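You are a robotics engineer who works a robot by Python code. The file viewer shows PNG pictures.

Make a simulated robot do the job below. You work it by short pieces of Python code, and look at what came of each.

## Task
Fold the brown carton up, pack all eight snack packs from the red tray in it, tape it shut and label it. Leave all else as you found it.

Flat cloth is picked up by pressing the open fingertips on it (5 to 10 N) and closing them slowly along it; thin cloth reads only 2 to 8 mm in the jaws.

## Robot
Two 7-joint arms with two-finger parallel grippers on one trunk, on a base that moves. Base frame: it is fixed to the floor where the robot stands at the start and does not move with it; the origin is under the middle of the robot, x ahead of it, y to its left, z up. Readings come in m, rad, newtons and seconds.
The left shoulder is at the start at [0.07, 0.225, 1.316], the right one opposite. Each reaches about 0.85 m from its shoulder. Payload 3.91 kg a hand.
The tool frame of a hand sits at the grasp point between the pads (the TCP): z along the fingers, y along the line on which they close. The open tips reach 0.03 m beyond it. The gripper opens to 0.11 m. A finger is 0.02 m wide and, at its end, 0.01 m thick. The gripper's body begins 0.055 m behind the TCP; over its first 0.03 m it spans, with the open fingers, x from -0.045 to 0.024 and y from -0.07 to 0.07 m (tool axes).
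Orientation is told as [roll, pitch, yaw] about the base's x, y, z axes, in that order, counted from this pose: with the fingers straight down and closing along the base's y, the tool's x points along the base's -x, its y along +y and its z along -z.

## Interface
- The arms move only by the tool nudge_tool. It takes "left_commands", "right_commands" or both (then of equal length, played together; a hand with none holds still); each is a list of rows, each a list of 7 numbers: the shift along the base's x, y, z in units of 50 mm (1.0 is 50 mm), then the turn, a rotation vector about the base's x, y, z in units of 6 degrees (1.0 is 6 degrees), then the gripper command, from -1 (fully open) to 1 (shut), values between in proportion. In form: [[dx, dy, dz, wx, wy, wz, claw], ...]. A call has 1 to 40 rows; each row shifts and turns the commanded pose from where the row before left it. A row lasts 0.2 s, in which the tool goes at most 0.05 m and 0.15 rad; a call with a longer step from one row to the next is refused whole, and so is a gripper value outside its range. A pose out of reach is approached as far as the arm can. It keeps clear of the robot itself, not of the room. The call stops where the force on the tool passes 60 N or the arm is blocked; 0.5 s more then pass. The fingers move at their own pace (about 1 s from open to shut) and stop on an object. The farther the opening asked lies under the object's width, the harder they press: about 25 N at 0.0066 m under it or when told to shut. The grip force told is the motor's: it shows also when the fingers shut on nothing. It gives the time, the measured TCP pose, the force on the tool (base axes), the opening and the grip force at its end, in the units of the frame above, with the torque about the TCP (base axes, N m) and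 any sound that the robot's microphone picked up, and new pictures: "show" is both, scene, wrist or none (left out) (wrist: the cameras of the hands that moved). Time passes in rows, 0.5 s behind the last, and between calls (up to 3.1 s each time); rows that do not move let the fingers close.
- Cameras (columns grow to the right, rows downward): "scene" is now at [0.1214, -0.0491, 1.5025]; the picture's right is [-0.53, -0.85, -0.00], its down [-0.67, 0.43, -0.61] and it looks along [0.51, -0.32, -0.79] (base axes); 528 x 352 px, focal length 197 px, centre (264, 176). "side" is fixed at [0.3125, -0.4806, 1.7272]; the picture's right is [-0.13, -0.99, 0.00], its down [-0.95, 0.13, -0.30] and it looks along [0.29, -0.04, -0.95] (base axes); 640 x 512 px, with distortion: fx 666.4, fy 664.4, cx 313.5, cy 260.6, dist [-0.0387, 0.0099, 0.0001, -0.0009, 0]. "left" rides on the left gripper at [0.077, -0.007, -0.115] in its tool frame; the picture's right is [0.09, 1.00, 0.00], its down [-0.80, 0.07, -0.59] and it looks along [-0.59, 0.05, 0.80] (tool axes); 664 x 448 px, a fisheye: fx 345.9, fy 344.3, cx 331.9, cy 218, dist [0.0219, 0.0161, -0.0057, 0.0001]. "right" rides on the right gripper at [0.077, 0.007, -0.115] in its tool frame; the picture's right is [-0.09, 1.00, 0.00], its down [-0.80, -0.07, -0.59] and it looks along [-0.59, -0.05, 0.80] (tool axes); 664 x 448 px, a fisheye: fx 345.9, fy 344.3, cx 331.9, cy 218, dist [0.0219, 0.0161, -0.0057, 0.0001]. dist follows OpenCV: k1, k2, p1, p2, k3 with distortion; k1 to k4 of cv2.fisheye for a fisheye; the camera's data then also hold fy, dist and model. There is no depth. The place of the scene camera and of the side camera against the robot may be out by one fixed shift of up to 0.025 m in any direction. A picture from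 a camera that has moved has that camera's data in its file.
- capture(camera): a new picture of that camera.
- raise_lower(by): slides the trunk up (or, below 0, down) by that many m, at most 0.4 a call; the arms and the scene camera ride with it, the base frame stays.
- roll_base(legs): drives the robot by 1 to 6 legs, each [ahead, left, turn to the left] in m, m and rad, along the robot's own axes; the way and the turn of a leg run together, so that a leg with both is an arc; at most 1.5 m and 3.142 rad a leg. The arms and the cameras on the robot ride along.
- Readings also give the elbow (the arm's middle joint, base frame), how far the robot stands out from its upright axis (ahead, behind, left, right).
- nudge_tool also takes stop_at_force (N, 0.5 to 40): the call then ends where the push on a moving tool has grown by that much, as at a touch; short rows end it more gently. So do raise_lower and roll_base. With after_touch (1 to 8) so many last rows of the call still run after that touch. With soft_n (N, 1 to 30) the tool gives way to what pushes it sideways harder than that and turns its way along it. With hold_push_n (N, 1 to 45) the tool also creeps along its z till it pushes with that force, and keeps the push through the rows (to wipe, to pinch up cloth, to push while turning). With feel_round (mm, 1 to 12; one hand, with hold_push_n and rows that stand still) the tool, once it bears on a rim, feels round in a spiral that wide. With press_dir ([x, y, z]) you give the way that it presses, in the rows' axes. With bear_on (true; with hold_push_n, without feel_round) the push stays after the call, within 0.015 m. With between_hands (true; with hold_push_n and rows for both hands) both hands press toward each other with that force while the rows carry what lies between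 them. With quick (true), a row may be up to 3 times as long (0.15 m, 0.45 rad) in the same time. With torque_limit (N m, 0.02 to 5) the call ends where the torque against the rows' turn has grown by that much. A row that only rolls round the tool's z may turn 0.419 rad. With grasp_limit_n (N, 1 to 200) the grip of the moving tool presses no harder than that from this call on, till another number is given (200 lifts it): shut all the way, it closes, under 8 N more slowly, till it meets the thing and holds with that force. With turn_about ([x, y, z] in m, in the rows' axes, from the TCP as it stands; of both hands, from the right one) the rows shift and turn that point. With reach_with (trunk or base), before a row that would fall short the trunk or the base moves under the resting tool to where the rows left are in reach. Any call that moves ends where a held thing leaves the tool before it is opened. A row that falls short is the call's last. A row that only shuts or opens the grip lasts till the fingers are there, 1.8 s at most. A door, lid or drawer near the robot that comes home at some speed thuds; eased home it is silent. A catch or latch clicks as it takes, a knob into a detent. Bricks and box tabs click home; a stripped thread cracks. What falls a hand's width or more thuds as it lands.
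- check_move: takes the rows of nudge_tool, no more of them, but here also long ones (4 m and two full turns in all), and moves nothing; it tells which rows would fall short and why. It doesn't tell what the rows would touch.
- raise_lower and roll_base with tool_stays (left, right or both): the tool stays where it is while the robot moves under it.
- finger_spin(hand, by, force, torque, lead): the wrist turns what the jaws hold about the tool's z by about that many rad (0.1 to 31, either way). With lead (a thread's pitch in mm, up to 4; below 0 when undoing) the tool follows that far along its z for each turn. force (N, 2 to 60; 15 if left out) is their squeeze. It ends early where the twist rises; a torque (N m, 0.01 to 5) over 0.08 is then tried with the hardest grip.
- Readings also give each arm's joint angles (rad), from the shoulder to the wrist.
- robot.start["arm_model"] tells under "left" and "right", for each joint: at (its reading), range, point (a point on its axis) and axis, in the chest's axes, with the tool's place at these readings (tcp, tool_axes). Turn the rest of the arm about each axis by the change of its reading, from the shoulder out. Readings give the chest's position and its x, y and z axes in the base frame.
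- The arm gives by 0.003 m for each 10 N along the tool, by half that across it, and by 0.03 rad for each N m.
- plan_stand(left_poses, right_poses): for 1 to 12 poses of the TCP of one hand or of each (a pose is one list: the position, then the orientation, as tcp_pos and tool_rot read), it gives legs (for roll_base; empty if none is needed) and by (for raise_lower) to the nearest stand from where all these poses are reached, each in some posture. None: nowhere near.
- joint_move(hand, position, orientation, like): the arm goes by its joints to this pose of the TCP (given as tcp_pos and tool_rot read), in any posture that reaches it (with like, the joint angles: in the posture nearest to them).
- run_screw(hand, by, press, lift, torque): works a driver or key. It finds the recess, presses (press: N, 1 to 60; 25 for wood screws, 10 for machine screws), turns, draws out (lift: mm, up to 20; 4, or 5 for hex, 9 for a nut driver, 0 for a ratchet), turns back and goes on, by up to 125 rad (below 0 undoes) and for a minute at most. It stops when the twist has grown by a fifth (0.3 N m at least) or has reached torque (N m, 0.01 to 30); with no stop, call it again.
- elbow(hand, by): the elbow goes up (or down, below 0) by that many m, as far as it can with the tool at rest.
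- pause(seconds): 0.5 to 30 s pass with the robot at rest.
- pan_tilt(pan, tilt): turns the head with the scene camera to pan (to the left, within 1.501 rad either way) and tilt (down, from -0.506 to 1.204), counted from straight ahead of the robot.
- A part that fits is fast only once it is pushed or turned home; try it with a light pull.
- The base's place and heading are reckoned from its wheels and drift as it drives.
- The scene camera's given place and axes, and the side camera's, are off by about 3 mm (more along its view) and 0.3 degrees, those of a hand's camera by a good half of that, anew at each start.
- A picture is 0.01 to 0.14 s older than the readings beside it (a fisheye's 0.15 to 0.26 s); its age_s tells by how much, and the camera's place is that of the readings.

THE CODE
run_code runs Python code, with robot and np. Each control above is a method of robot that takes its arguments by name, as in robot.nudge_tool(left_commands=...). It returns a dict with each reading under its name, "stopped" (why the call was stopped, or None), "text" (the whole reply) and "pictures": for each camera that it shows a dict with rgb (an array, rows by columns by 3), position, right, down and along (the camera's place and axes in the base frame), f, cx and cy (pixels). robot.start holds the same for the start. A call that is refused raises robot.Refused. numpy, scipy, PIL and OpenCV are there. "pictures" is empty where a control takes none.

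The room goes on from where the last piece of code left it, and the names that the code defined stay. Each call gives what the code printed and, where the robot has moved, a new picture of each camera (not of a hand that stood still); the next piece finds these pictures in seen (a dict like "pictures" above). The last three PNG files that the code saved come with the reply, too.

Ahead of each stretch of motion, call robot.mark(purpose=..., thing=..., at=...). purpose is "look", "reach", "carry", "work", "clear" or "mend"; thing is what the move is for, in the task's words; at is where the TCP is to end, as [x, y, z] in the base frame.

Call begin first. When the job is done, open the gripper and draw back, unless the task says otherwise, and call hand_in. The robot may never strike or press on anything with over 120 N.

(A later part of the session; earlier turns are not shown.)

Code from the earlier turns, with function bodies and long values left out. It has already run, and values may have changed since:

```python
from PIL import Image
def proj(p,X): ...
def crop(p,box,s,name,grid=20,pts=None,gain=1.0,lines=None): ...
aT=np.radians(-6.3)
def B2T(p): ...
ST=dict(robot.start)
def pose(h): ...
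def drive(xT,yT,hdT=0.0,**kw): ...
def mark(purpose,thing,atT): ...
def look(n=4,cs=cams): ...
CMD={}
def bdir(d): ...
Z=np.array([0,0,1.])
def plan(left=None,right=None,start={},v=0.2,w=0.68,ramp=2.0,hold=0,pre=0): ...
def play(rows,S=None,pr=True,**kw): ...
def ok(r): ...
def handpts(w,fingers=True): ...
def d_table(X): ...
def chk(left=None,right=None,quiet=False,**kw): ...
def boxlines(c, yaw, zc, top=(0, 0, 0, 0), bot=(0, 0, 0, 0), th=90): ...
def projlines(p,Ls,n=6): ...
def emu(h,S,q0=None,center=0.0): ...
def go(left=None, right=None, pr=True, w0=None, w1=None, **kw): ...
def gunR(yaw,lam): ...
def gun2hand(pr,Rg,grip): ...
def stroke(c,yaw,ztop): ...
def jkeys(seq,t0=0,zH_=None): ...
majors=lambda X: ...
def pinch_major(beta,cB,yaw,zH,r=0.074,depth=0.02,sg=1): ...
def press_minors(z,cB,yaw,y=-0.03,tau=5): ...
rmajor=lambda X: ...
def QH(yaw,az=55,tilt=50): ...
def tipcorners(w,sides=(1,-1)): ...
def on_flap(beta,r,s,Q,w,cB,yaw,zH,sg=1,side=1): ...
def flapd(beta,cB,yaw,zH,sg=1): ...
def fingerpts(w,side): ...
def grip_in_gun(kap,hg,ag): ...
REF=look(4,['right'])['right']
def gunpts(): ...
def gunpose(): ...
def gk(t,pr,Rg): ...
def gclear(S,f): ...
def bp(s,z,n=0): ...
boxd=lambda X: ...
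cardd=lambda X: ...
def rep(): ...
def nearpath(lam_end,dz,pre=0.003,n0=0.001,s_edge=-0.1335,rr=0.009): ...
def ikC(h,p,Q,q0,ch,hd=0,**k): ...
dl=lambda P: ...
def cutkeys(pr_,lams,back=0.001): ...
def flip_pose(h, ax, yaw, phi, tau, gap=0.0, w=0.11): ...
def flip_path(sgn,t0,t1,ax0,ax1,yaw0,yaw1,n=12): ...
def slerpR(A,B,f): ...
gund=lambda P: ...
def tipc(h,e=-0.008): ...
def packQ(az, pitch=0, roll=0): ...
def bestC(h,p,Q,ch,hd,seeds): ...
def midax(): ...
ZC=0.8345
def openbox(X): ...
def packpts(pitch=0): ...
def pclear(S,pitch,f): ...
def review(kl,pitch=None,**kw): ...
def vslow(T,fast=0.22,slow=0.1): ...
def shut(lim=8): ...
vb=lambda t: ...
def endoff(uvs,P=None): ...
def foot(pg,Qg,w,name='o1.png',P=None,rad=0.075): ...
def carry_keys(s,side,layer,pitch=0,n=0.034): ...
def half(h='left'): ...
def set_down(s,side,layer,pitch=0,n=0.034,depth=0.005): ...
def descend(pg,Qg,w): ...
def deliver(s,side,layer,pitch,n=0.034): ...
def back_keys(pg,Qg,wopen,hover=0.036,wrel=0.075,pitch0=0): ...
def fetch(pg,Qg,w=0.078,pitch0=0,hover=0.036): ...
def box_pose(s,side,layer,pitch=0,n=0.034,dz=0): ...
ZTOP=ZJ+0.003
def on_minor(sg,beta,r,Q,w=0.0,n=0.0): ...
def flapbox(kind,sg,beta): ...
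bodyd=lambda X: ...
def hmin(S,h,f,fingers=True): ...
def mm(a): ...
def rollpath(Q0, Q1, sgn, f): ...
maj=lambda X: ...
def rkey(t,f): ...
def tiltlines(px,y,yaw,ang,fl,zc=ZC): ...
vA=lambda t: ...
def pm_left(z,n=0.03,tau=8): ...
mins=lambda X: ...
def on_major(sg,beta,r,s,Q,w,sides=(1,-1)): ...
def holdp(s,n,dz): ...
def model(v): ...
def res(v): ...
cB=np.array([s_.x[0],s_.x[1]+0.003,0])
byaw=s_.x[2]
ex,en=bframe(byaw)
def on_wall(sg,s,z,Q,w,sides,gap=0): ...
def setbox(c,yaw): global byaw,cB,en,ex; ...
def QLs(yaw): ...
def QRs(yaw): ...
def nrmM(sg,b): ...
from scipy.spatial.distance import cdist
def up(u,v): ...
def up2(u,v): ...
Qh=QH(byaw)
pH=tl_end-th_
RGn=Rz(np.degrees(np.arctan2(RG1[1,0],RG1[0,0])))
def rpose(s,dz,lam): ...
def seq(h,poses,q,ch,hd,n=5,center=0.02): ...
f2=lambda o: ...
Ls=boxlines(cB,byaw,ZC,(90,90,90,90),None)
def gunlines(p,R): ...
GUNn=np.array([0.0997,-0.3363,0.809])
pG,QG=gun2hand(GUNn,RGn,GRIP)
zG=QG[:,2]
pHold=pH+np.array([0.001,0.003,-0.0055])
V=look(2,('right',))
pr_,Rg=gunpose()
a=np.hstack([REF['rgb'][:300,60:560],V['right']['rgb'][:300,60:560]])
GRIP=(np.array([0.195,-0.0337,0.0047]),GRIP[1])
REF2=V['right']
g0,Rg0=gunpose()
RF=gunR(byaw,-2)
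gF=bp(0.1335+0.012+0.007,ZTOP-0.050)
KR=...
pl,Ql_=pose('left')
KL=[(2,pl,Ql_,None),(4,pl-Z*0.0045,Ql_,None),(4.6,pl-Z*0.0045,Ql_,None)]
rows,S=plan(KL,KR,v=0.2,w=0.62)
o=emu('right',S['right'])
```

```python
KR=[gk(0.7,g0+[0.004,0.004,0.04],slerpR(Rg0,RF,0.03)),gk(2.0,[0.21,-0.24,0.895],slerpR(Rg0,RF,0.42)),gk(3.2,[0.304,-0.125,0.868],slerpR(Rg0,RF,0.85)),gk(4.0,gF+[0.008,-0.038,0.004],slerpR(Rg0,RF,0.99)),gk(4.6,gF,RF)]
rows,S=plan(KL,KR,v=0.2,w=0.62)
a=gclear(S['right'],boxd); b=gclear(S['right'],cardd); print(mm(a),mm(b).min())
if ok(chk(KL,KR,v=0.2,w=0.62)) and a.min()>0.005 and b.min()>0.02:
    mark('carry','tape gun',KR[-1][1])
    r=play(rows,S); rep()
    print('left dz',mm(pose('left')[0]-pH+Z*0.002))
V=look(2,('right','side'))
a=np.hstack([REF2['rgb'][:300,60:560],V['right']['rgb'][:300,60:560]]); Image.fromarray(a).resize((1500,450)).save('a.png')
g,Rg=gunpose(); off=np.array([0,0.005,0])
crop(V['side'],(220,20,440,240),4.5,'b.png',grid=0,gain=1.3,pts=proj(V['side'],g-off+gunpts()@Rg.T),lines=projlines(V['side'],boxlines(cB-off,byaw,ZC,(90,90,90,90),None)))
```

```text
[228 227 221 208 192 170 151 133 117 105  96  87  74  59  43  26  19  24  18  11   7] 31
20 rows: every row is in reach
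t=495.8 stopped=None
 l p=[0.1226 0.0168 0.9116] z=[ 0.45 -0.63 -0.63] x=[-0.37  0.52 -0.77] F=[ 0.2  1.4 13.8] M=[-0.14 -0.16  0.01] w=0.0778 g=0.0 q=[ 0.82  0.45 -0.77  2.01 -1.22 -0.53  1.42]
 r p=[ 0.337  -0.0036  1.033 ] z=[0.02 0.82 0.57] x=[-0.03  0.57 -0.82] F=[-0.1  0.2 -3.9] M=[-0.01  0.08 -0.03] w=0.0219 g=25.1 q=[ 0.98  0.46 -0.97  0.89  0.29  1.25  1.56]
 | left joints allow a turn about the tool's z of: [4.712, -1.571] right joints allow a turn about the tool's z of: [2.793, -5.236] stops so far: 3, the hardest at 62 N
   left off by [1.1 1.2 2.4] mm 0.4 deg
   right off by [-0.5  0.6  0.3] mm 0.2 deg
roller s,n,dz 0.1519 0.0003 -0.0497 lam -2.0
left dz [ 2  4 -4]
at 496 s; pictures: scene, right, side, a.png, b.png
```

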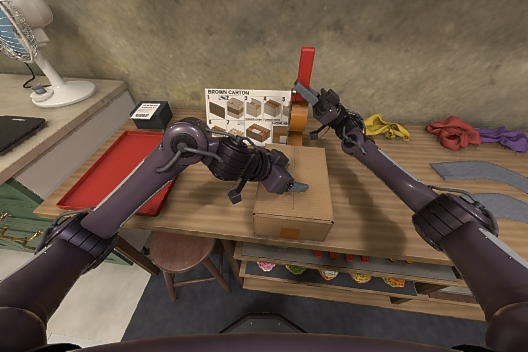

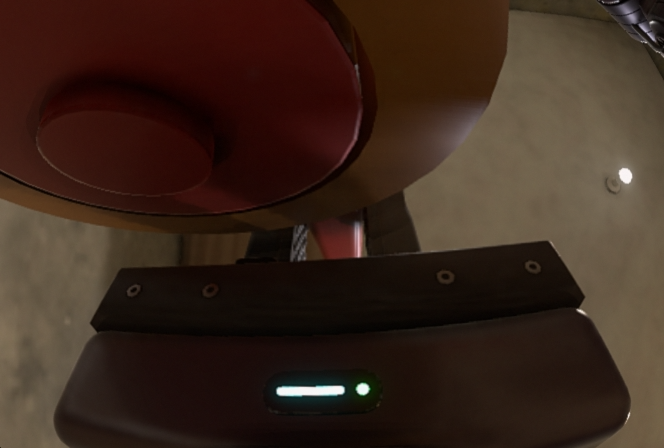

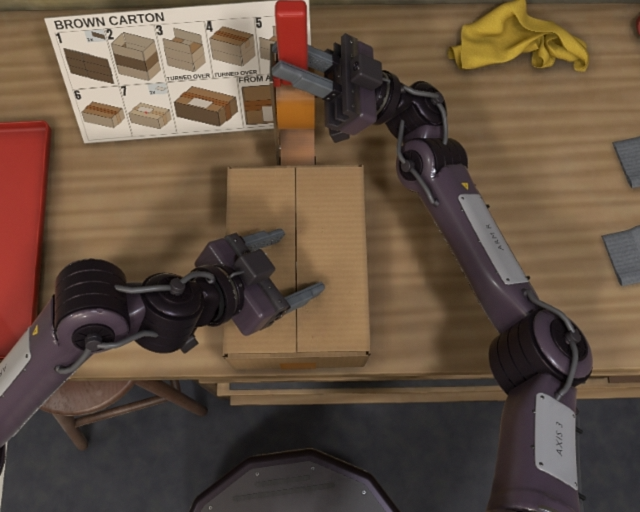

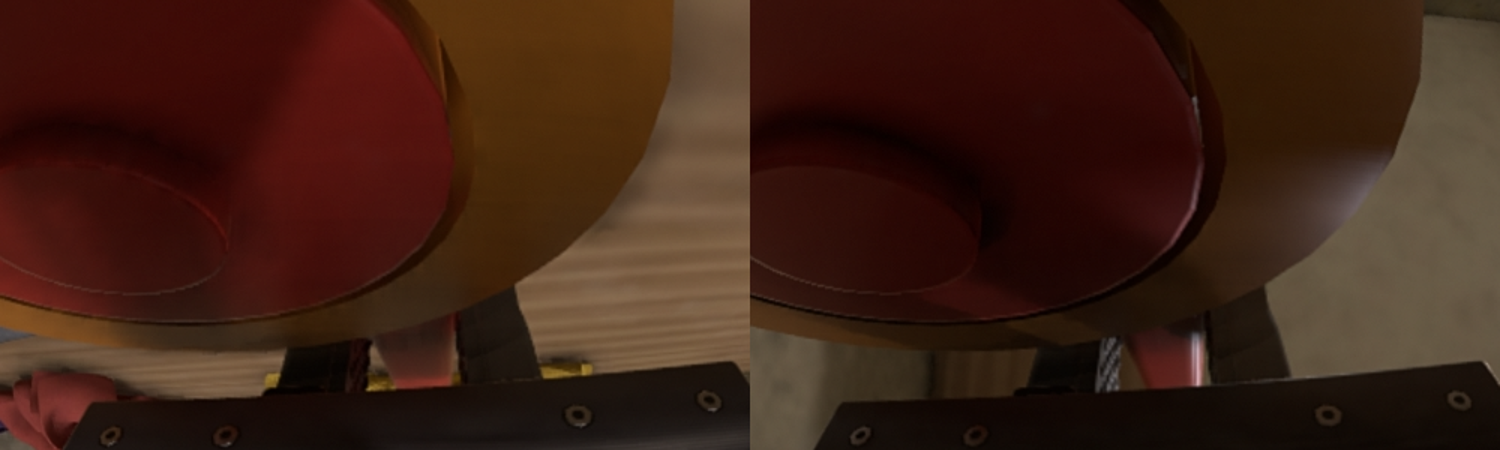

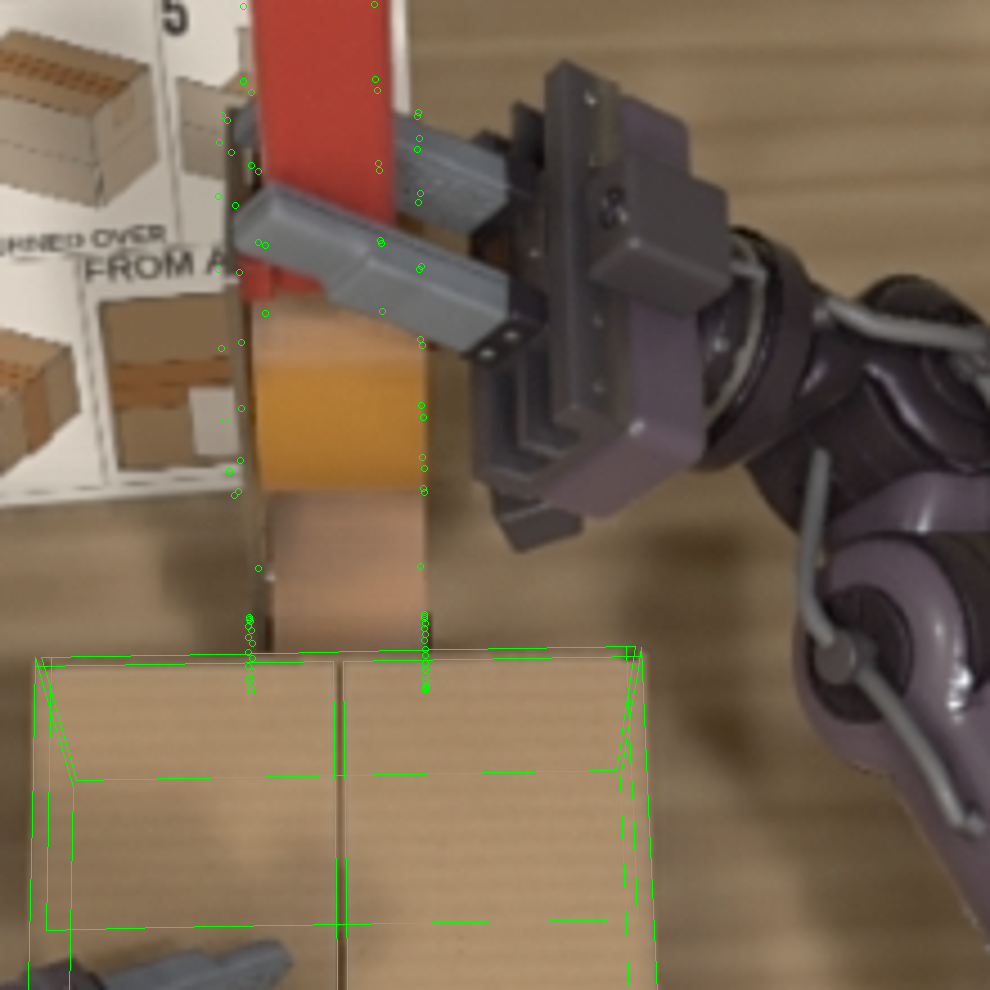

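```python
setbox((0.1445,0.0015),90.3)
g,Rg=gunpose(); g1=g+en*0.002-ex*0.002
KR=[gk(1,g1,RF)]; rowsA,SA=plan(None,KR,v=0.02,ramp=1,hold=4)
st={'right':(KR[0][1],KR[0][2])}
KR2=[gk(1,g1+Z*0.0445,RF)]; rowsB,SB=plan(None,KR2,start=st,v=0.028,ramp=1.5)
rows={'right':rowsA['right']+rowsB['right']}; print(len(rows['right']))
mark('work','tape',KR2[0][1])
r=play(rows,None,hold_push_n=5,press_dir=bdir(-ex)); rep()
QF=KR2[0][2]
print('left dz',mm(pose('left')[0]-pH+Z*0.002))
V=look(2,('side',)); off=np.array([0,0.007,0])
crop(V['side'],(220,20,440,240),4.5,'b.png',grid=0,gain=1.3,lines=projlines(V['side'],boxlines(cB-off,byaw,ZC,(90,90,90,90),None)))
```

```text
14
t=499.0 stopped=None
 l p=[0.1227 0.0168 0.9116] z=[ 0.45 -0.63 -0.63] x=[-0.37  0.52 -0.77] F=[ 0.  -0.1 13. ] M=[-0.14 -0.17 -0.03] w=0.0778 g=0.0 q=[ 0.82  0.45 -0.77  2.01 -1.22 -0.53  1.42]
 r p=[ 0.3261 -0.0027  1.0793] z=[0.01 0.82 0.58] x=[-0.02  0.58 -0.82] F=[ 2.1  0.2 -2. ] M=[ 0.02 -0.3  -0.02] w=0.0219 g=25.1 q=[ 1.    0.53 -0.96  1.05  0.27  1.15  1.58]
 | right joints allow a turn about the tool's z of: [2.793, -5.585] stops so far: 3, the hardest at 62 N
roller s,n,dz 0.1436 0.0001 -0.0039 lam -1.3
left dz [ 2  4 -4]
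at 499 s; pictures: scene, right, side, b.png
```

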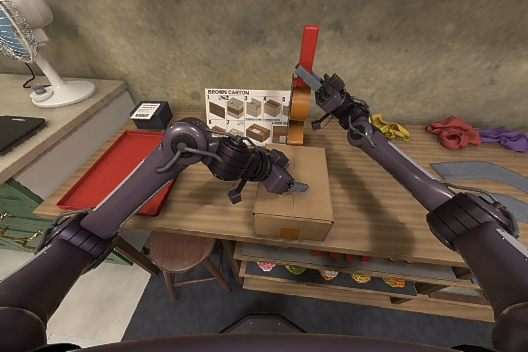

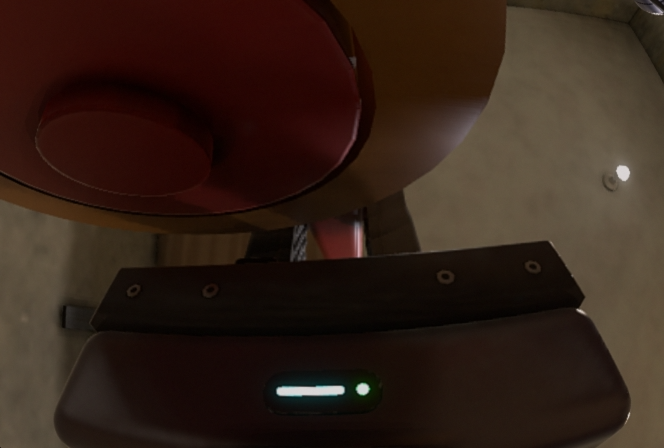

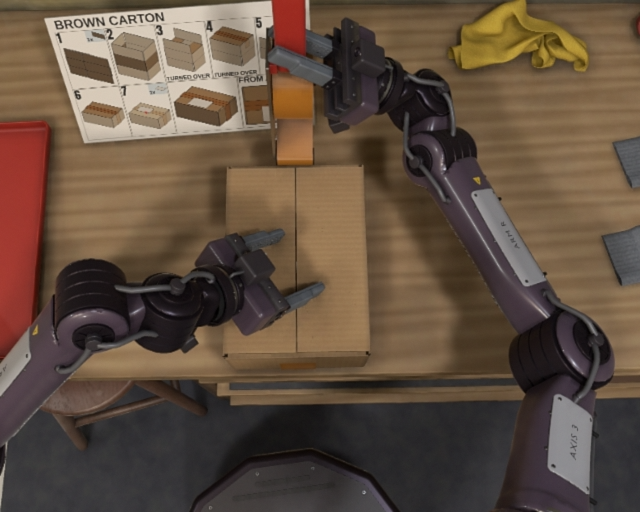

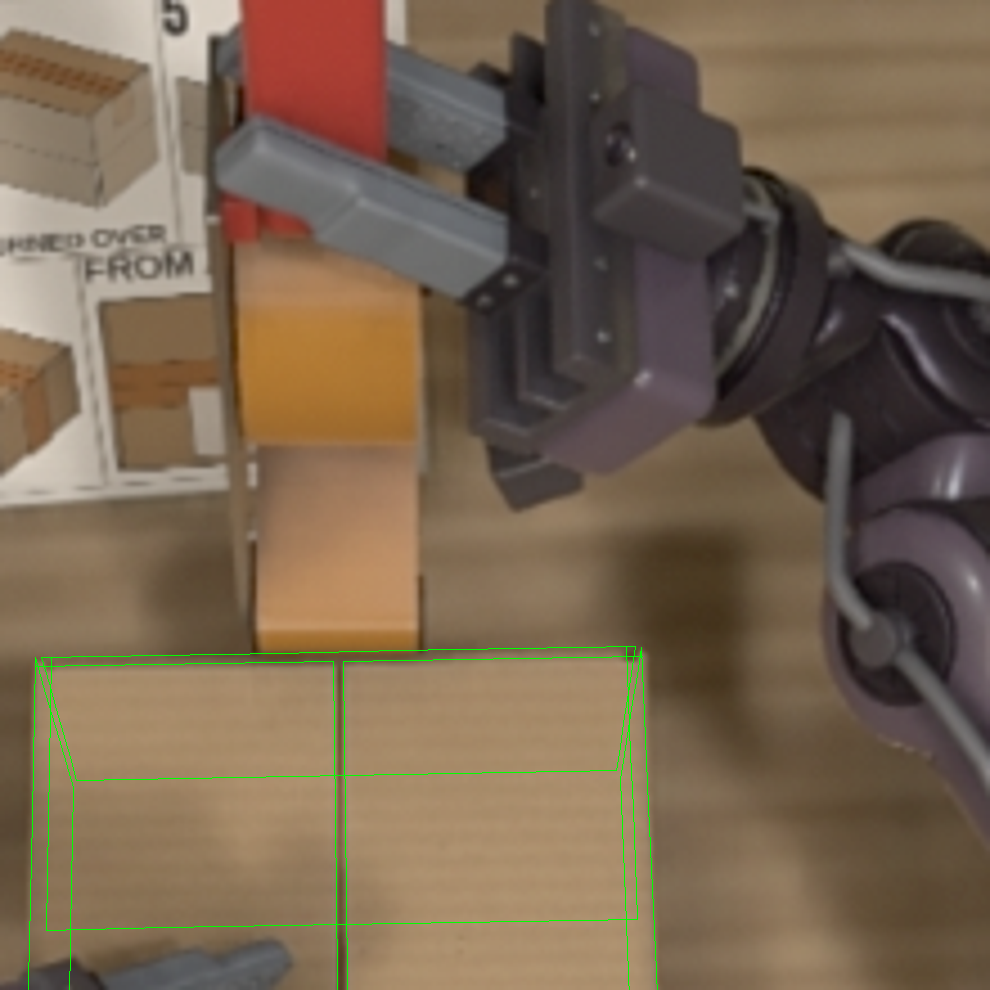

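```python
print(r['text']); print([k for k in r if k!='pictures'])
V=look(3,('scene','left'))
crop(V['scene'],(265,95,345,175),9,'a.png',grid=0,gain=1.3)
```

```text
clock: 499.0
left_tcp_pos: [0.5451, -0.4568, 0.9116]
left_tool_rot: [0.0, -0.886, -1.064]
left_force: [0.0, -0.1, 13.0]
left_wrist_torque: [-0.16, -0.15, -0.03]
left_grip_width: 0.0778
left_grip_force: 0.0
left_joint angles: [0.819, 0.452, -0.771, 2.009, -1.215, -0.531, 1.417]
left_elbow: [0.3549, -0.0522, 0.9196]
right_tcp_pos: [0.7451, -0.4985, 1.0793]
right_tool_rot: [3.105, -0.954, -1.65]
right_force: [2.1, 0.0, -2.0]
right_wrist_torque: [-0.01, -0.3, -0.02]
right_grip_width: 0.0219
right_grip_force: 25.1
right_joint angles: [0.998, 0.529, -0.955, 1.051, 0.269, 1.15, 1.576]
right_elbow: [0.3863, -0.7595, 0.9624]
right joints allow a turn about the tool's z of: [2.793, -5.585]
trunk travel left (down, up): [-0.592, 0.348]
robot x, y, heading: [0.0791, -0.3983, 0.014]
stands out: [0.715, 0.265, 0.419, 0.44]
chest position: [0.0786, -0.4027, 1.0988]
chest axes: [[0.9999, 0.0142, 0.0016], [-0.0142, 0.9999, 0.0002], [-0.0016, -0.0002, 1.0]]
head pan, tilt: [0.002, 0.85]
stops so far: 3, the hardest at 62 N
['stopped', 'text', 'clock', 'left_tcp_pos', 'left_tool_rot', 'left_force', 'left_wrist_torque', 'left_grip_width', 'left_grip_force', 'left_joint angles', 'left_elbow', 'right_tcp_pos', 'right_tool_rot', 'right_force', 'right_wrist_torque', 'right_grip_width', 'right_grip_force', 'right_joint angles', 'right_elbow', "right joints allow a turn about the tool's z of", 'trunk travel left (down, up)', 'robot x, y, heading', 'stands out', 'chest position', 'chest axes', 'head pan, tilt', 'stops so far', 'row']
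at 499 s; pictures: a.png
```

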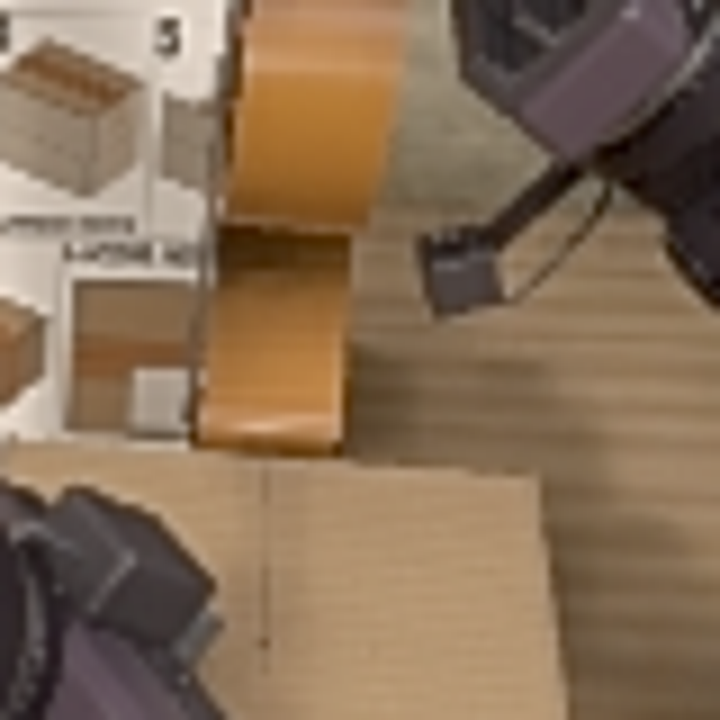

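```python
p,Q=pose('right'); pc=p-ex*0.0003; gc=pc-RF@GRIP[0]; print('commanded roller s',(gc-bp(0,0))@ex, gc[2]-ZTOP)
n0=(gc-bp(0,0))@en
KR=[gk(0.6,bp(0.1475,ZTOP-0.010,n0),RF),gk(1.8,bp(0.1485,ZTOP-0.046,n0),RF),gk(2.4,bp(0.1445,ZTOP-0.051,n0),RF),gk(3.2,bp(0.1370,ZTOP-0.051,n0),RF)]
mark('mend','tape',KR[-1][1])
r=go(None,KR,start={'right':(pc,QF)},v=lambda t:0.06 if t<2.2 else 0.02,ramp=1.5,hold=2); rep()
```

```text
commanded roller s 0.14075978965302005 -0.003405098229849468
t=501.1 stopped=None
 l p=[0.1229 0.0167 0.9116] z=[ 0.45 -0.63 -0.63] x=[-0.37  0.52 -0.77] F=[-0.6 -0.2 12.7] M=[-0.16 -0.15  0.  ] w=0.0778 g=0.1 q=[ 0.82  0.45 -0.77  2.01 -1.22 -0.53  1.42]
 r p=[ 0.3235 -0.003   1.0301] z=[0.   0.81 0.58] x=[-0.    0.58 -0.81] F=[ 4.8  0.5 -3.6] M=[ 0.05 -0.79  0.  ] w=0.0223 g=24.9 q=[ 0.94  0.49 -0.96  0.97  0.28  1.24  1.51]
 | right joints allow a turn about the tool's z of: [2.967, -5.585] heard: rip stops so far: 3, the hardest at 62 N
   right off by [ 1.5 -0.3 -1.6] mm 1.8 deg
roller s,n,dz 0.1445 0.0004 -0.0537 lam -0.2
at 501 s; pictures: scene, right, side
```

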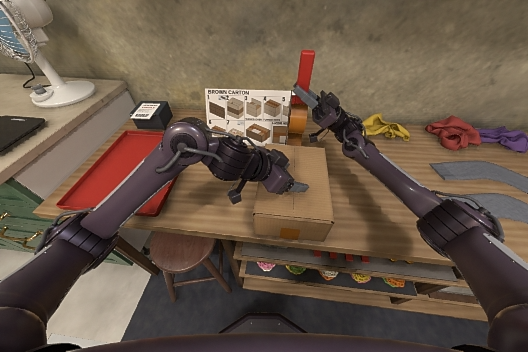

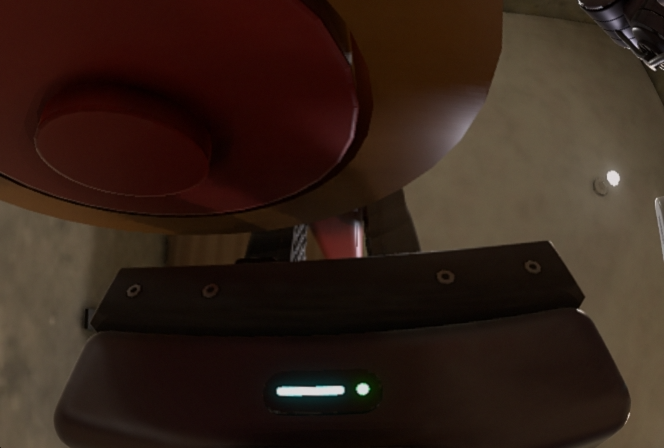

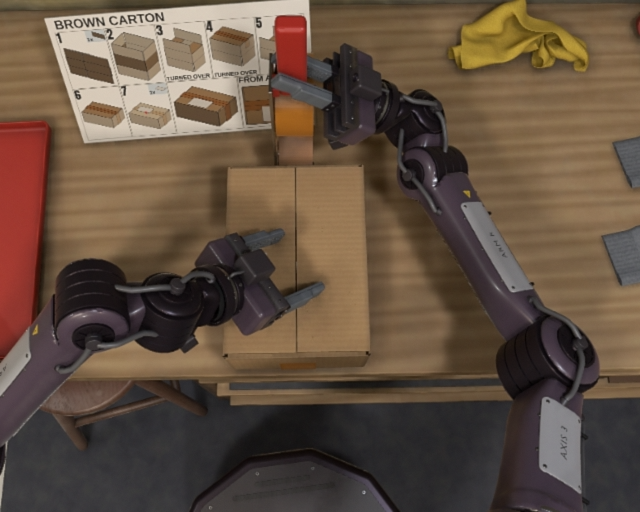

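```python
def gs(t,s,dz,lam): return gk(t,bp(s,ZTOP+dz,n0),gunR(byaw,lam))
KR=[gs(0.4,0.136,-0.046,-2),gs(2.0,0.136,-0.008,-2),gs(2.4,0.136,0.0005,-2),gs(2.7,0.1335,0.0045,-1),gs(3.1,0.128,0.0058,0.5),gs(4.0,0.105,0.0055,6),gs(5.2,0.072,0.0055,12)]
st={'right':CMD['right']}
vf=lambda t:0.03 if t<2 else (0.018 if t<3.2 else 0.06)
rows,S=plan(None,KR,start=st,v=vf,ramp=1.5); print(len(rows['right']))
pl,Ql_=pose('left'); PLn=pl+handpts(0.078)@Ql_.T
fl_=lambda X:cdist(X,PLn).min(1)
print(mm(gclear(S['right'],fl_)).min(),mm(hmin(S,'right',fl_)).min(),mm(hmin(S,'right',boxd)).min(),mm(gclear(S['right'],cardd)).min())
if ok(chk(None,KR,start=st,v=vf,ramp=1.5)):
    mark('work','tape',KR[-1][1])
    r=play(rows,S); rep()
V=look(2,('side','scene'))
crop(V['side'],(220,60,440,280),4.5,'b.png',grid=0,gain=1.3,lines=projlines(V['side'],boxlines(cB-off,byaw,ZC,None,None)))
crop(V['scene'],(255,95,345,200),8,'a.png',grid=0,gain=1.3)
```

```text
25
27 79 12 52
25 rows: every row is in reach
t=506.5 stopped=None
 l p=[0.1222 0.0166 0.9116] z=[ 0.45 -0.63 -0.63] x=[-0.37  0.52 -0.77] F=[ 0.6  0.2 13. ] M=[-0.17 -0.12  0.  ] w=0.0778 g=0.1 q=[ 0.82  0.45 -0.77  2.   -1.21 -0.53  1.42]
 r p=[ 0.2076 -0.0047  1.0924] z=[-0.13  0.81  0.57] x=[ 0.18  0.58 -0.79] F=[1.2 0.3 3.2] M=[-0.03 -0.02 -0.03] w=0.0218 g=25.2 q=[ 0.87  0.8  -1.01  1.55  0.39  1.05  1.4 ]
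 | right joints allow a turn about the tool's z of: [2.618, -4.887] heard: rip, rip, rip stops so far: 3, the hardest at 62 N
   right off by [-1.4 -1.3  0.2] mm 0.6 deg
roller s,n,dz 0.0723 -0.0007 0.0058 lam 12.5
at 506 s; pictures: scene, right, side, b.png, a.png
```

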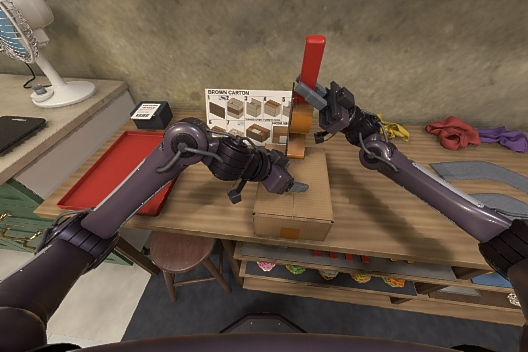

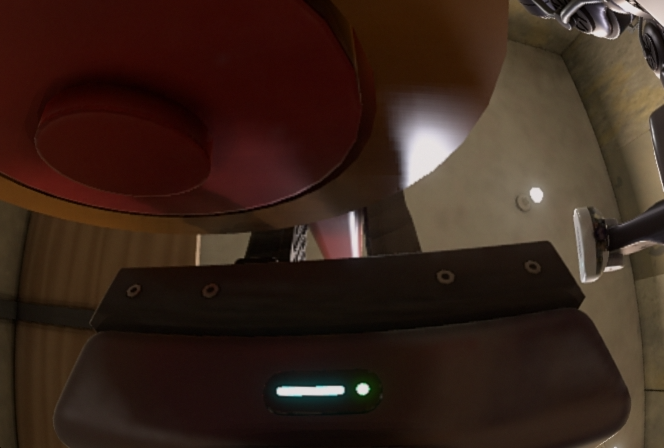

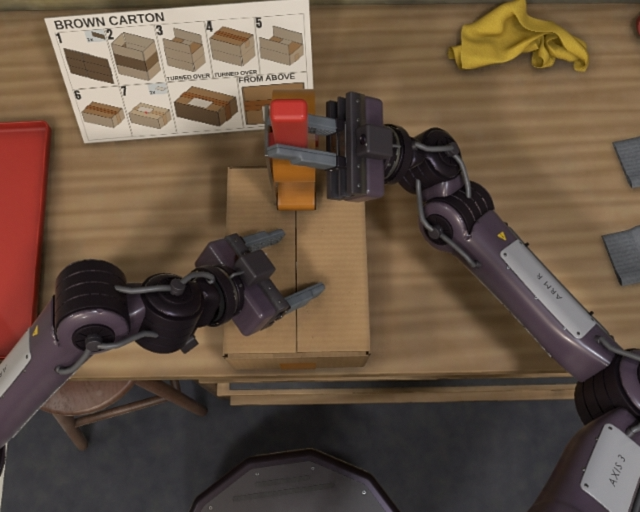

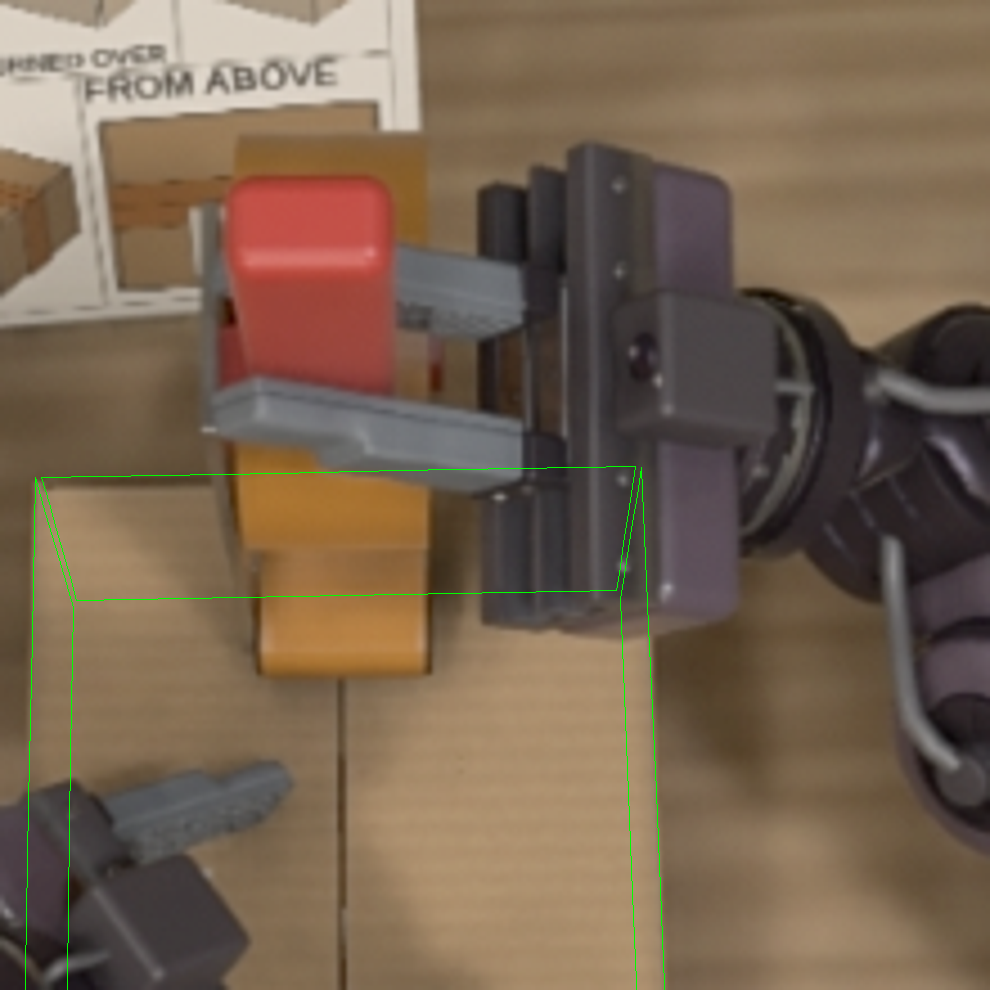

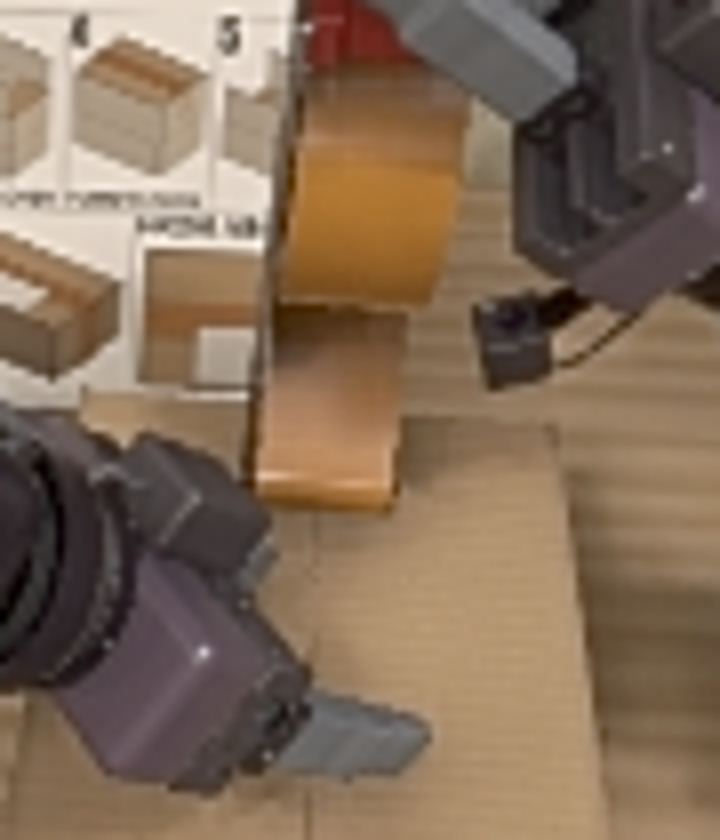

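```python
pl,Ql_=pose('left'); plc=pl-Z*0.0032
pS=holdp(-0.045,0.066,0)
KL=[(0.6,pl+Z*0.010,Qh,0.078),(1.6,(pl+pS)/2+Z*0.012,Qh,0.045),(2.5,pS+Z*0.006,Qh,0.02),(3.3,pS-Z*0.0065,Qh,0.02)]
st={'left':(plc,slerpR(Ql_,Qh,0.7))}
vf=lambda t:0.09 if t<2.5 else 0.03
rows,S=plan(KL,None,start=st,v=vf,ramp=1.5,hold=1)
g,Rg=gunpose(); GPn=g+gunpts()@Rg.T
print(mm(hmin(S,'left',lambda X:cdist(X,GPn).min(1))),mm(hmin(S,'left',boxd)))
if ok(chk(KL,None,start=st,v=vf)):
    mark('work','brown carton',pS)
    r=play(rows,S); rep(); print('left dz',mm(pose('left')[0]-pS))
```

```text
[27 29 40 51 65 78 93 97 96 96 96] [-7  3  8  9  9  9  7  2 -4 -7 -7]
9 rows: every row is in reach
t=508.8 stopped=None
 l p=[0.0856 0.0846 0.9115] z=[ 0.44 -0.63 -0.64] x=[-0.37  0.52 -0.77] F=[-0.8  0.5 12.4] M=[-0.17 -0.15  0.  ] w=0.0199 g=0.0 q=[ 0.74  0.74 -0.69  2.21 -1.18 -0.37  1.45]
 r p=[ 0.2076 -0.0044  1.0924] z=[-0.12  0.81  0.57] x=[ 0.18  0.58 -0.79] F=[1.3 0.4 4.6] M=[-0.03 -0.07  0.  ] w=0.0218 g=25.3 q=[ 0.87  0.8  -1.01  1.55  0.39  1.05  1.4 ]
 | left joints allow a turn about the tool's z of: [4.538, -1.571] stops so far: 3, the hardest at 62 N
   left off by [-0.2 -1.4  2.8] mm 0.3 deg
roller s,n,dz 0.0722 -0.0005 0.0057 lam 12.4
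left dz [ 0 -1 -4]
at 509 s; pictures: scene, left, side
```

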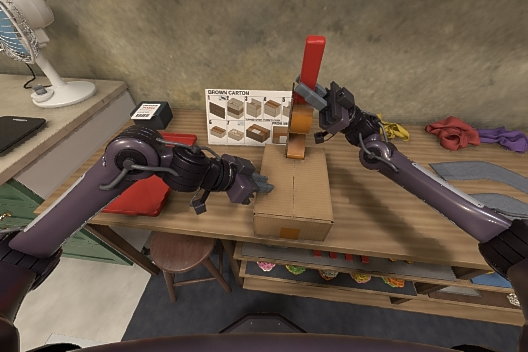

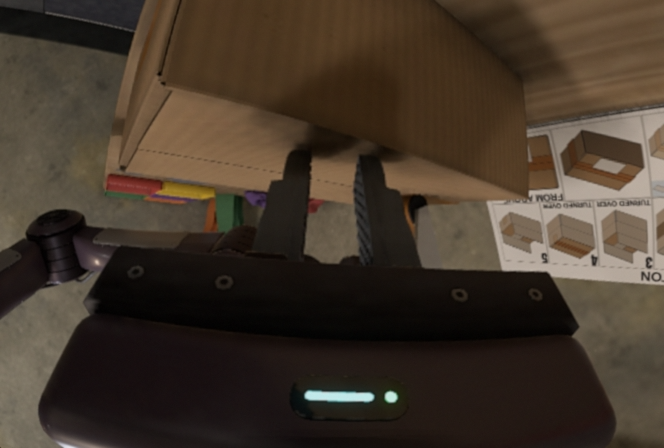

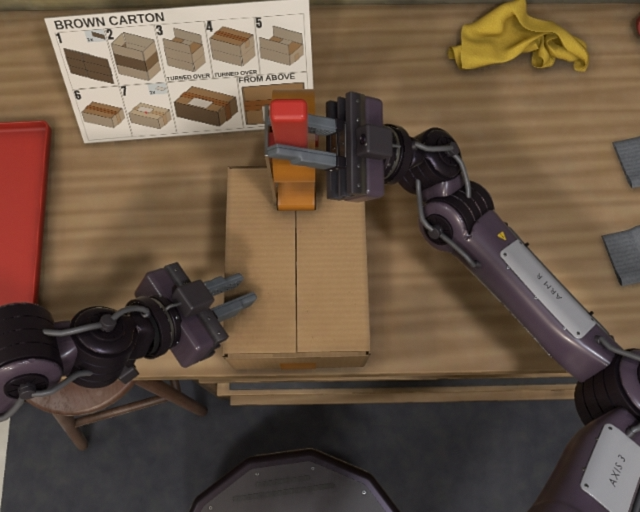

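```python
x,y,h=ST['robot x, y, heading']; bT=B2T([x,y,0]); hdT=np.degrees(h-aT)
tgt=bT-ex*0.112
mark('work','tape',pose('right')[0]-ex*0.112)
r=drive(tgt[0],tgt[1],hdT,tool_stays='left'); rep(); print('left dz',mm(pose('left')[0]-pS))
V=look(2,('side','scene'))
crop(V['side'],(200,120,440,400),3.8,'b.png',grid=0,gain=1.3,lines=projlines(V['side'],boxlines(cB-off,byaw,ZC,None,None)))
crop(V['scene'],(240,95,345,230),7,'a.png',grid=0,gain=1.3,lines=projlines(V['scene'],boxlines(cB,byaw,ZC,None,None)))
```

```text
t=511.5 stopped=None
 l p=[0.09   0.0853 0.9128] z=[ 0.45 -0.63 -0.64] x=[-0.37  0.52 -0.77] F=[-0.3 -0.7  9.5] M=[-0.13 -0.09 -0.05] w=0.0199 g=0.2 q=[ 0.92  0.55 -0.75  1.76 -1.17 -0.3   1.22]
 r p=[ 0.1034 -0.0047  1.0932] z=[-0.12  0.81  0.57] x=[ 0.18  0.58 -0.8 ] F=[1.8 0.5 3.3] M=[ 0.03 -0.07 -0.02] w=0.0218 g=24.8 q=[ 0.87  0.79 -1.01  1.54  0.39  1.05  1.41]
 | heard: rip, rip stops so far: 3, the hardest at 62 N
base T [-0.4521  0.0237] 7.04484513367007 chest [-0.4561  0.0189  1.0986] [0.61, 0.266, 0.45, 0.506]
roller s,n,dz -0.0322 -0.0005 0.0065 lam 12.4
left dz [ 4 -1 -2]
at 512 s; pictures: scene, right, left, side, b.png, a.png
```

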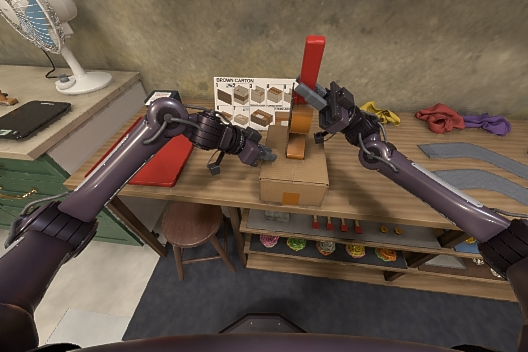

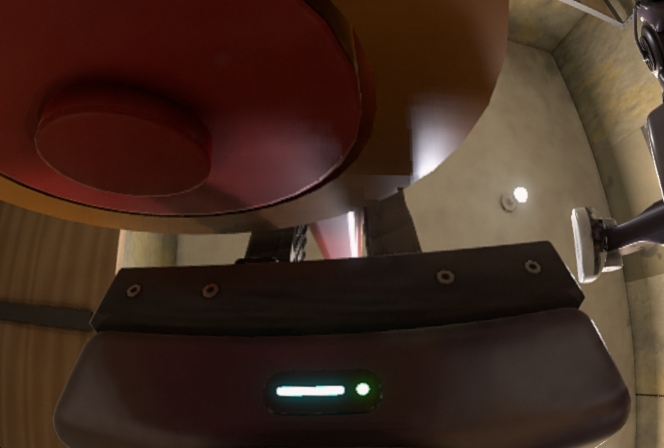

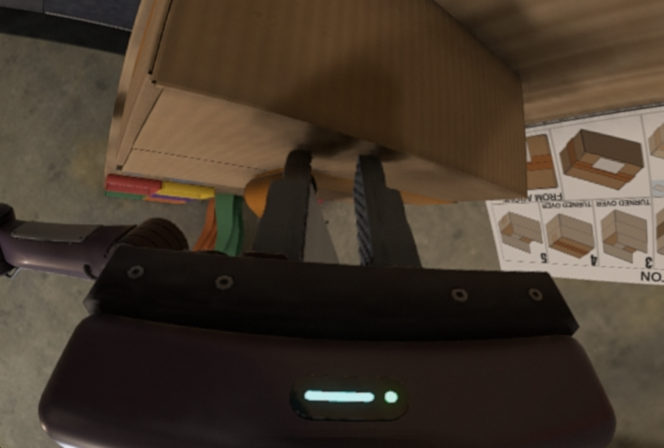

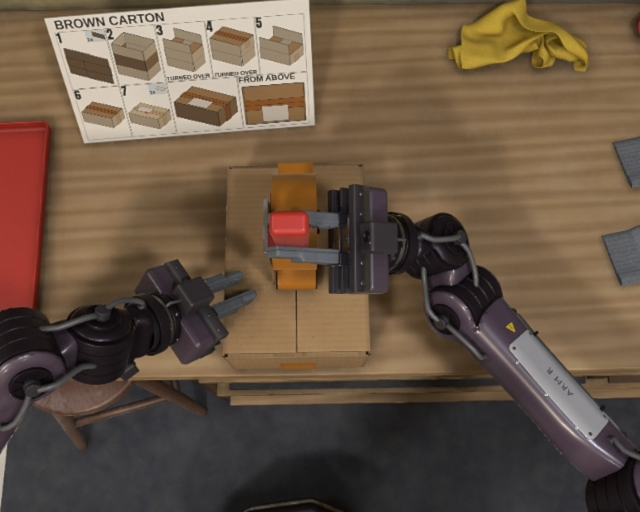

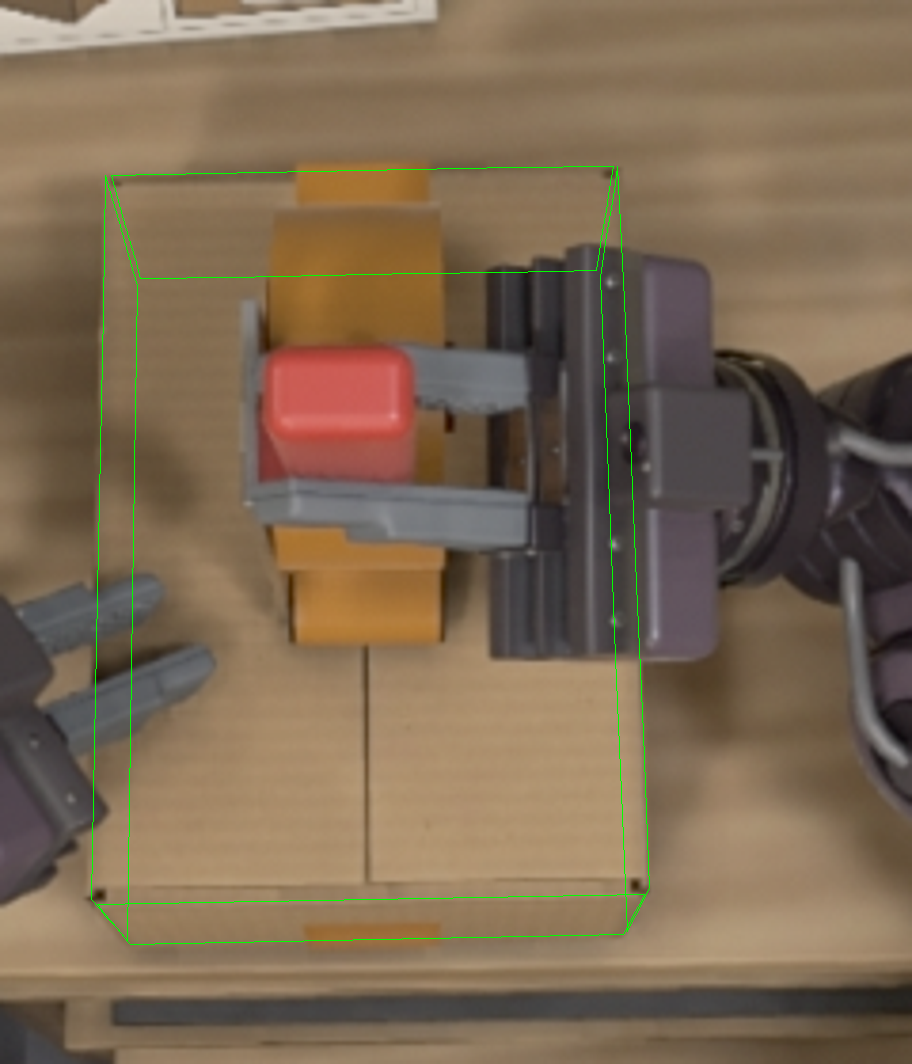

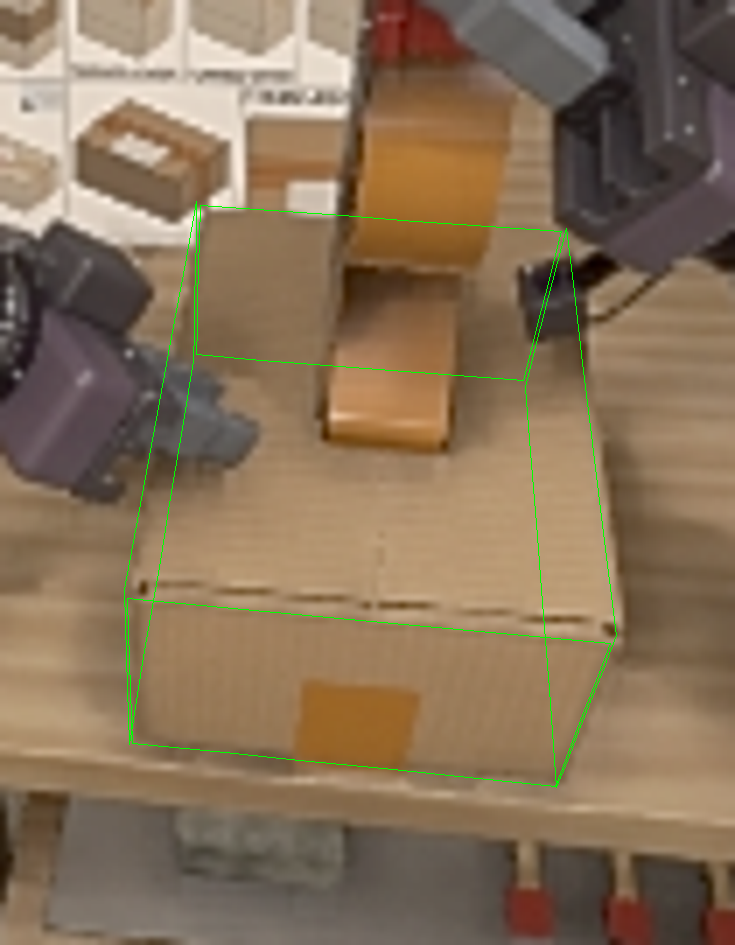

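```python
setbox((0.1455,0.0012),90.3); off=np.array([0.001,0.0067,0])
g,Rg=gunpose(); n0=0.0
KR=[gs(0.3,-0.034,0.0060,12.5),gs(1.5,-0.075,0.0055,19),gs(3.0,-0.124,0.0048,30),gs(3.5,-0.1330,0.0040,35),gs(3.9,-0.1370,0.0022,40),gs(4.3,-0.1390,-0.0015,45),gs(4.7,-0.1395,-0.006,50),gs(5.3,-0.1398,-0.013,56)]
pl,Ql_=pose('left'); KL=[(0.3,pl-Z*0.003,Ql_,None),(5.3,pl-Z*0.003,Ql_,None)]
vf=lambda t:0.015 if t<0.3 else (0.08 if t<3.0 else 0.055)
rows,S=plan(KL,KR,v=vf,w=0.3,ramp=1.5,hold=1); print(len(rows['right']))
PLn=pl+handpts(0.02)@Ql_.T
print('left',mm(gclear(S['right'],fl_)).min(),mm(hmin(S,'right',fl_)).min(),'box',mm(hmin(S,'right',boxd)).min(),'x min',min((p-Q@GRIP[1].T@GRIP[0]+gunpts()@(Q@GRIP[1].T).T)[:,0].min() for p,Q in zip(*S['right'][:2])))
if ok(chk(KL,KR,v=vf,w=0.3)):
    mark('work','tape',KR[-1][1])
    r=play(rows,S); rep(); print('left dz',mm(pose('left')[0]-pS))
V=look(2,('side','scene'))
crop(V['side'],(200,140,440,420),3.8,'b.png',grid=0,gain=1.3,lines=projlines(V['side'],boxlines(cB-off,byaw,ZC,None,None)))
```

```text
23
left 20 94 box 33 x min -0.2249844628729968
22 rows: every row is in reach
t=516.4 stopped=None
 l p=[0.09   0.0855 0.9127] z=[ 0.45 -0.63 -0.63] x=[-0.36  0.52 -0.77] F=[0.9 1.3 7.7] M=[-0.11 -0.05  0.01] w=0.0199 g=0.1 q=[ 0.91  0.56 -0.74  1.76 -1.15 -0.3   1.21]
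 r p=[-0.1392 -0.0059  1.0132] z=[-0.48  0.81  0.33] x=[ 0.67  0.58 -0.46] F=[-1.6  0.3 -4.7] M=[-0.02  0.5   0.04] w=0.0218 g=25.0 q=[ 0.91  1.24 -1.38  2.17  0.16  1.14  0.25]
 | left joints allow a turn about the tool's z of: [4.538, -1.92] right joints allow a turn about the tool's z of: [3.142, -3.316] heard: rip, rip stops so far: 3, the hardest at 62 N
   left off by [-0.   0.2  2.9] mm 0.6 deg
   right off by [-2.1 -0.9  0.2] mm 0.7 deg
roller s,n,dz -0.1435 -0.0001 -0.0144 lam 55.4
left dz [ 4 -1 -2]
at 516 s; pictures: scene, right, side, b.png
```

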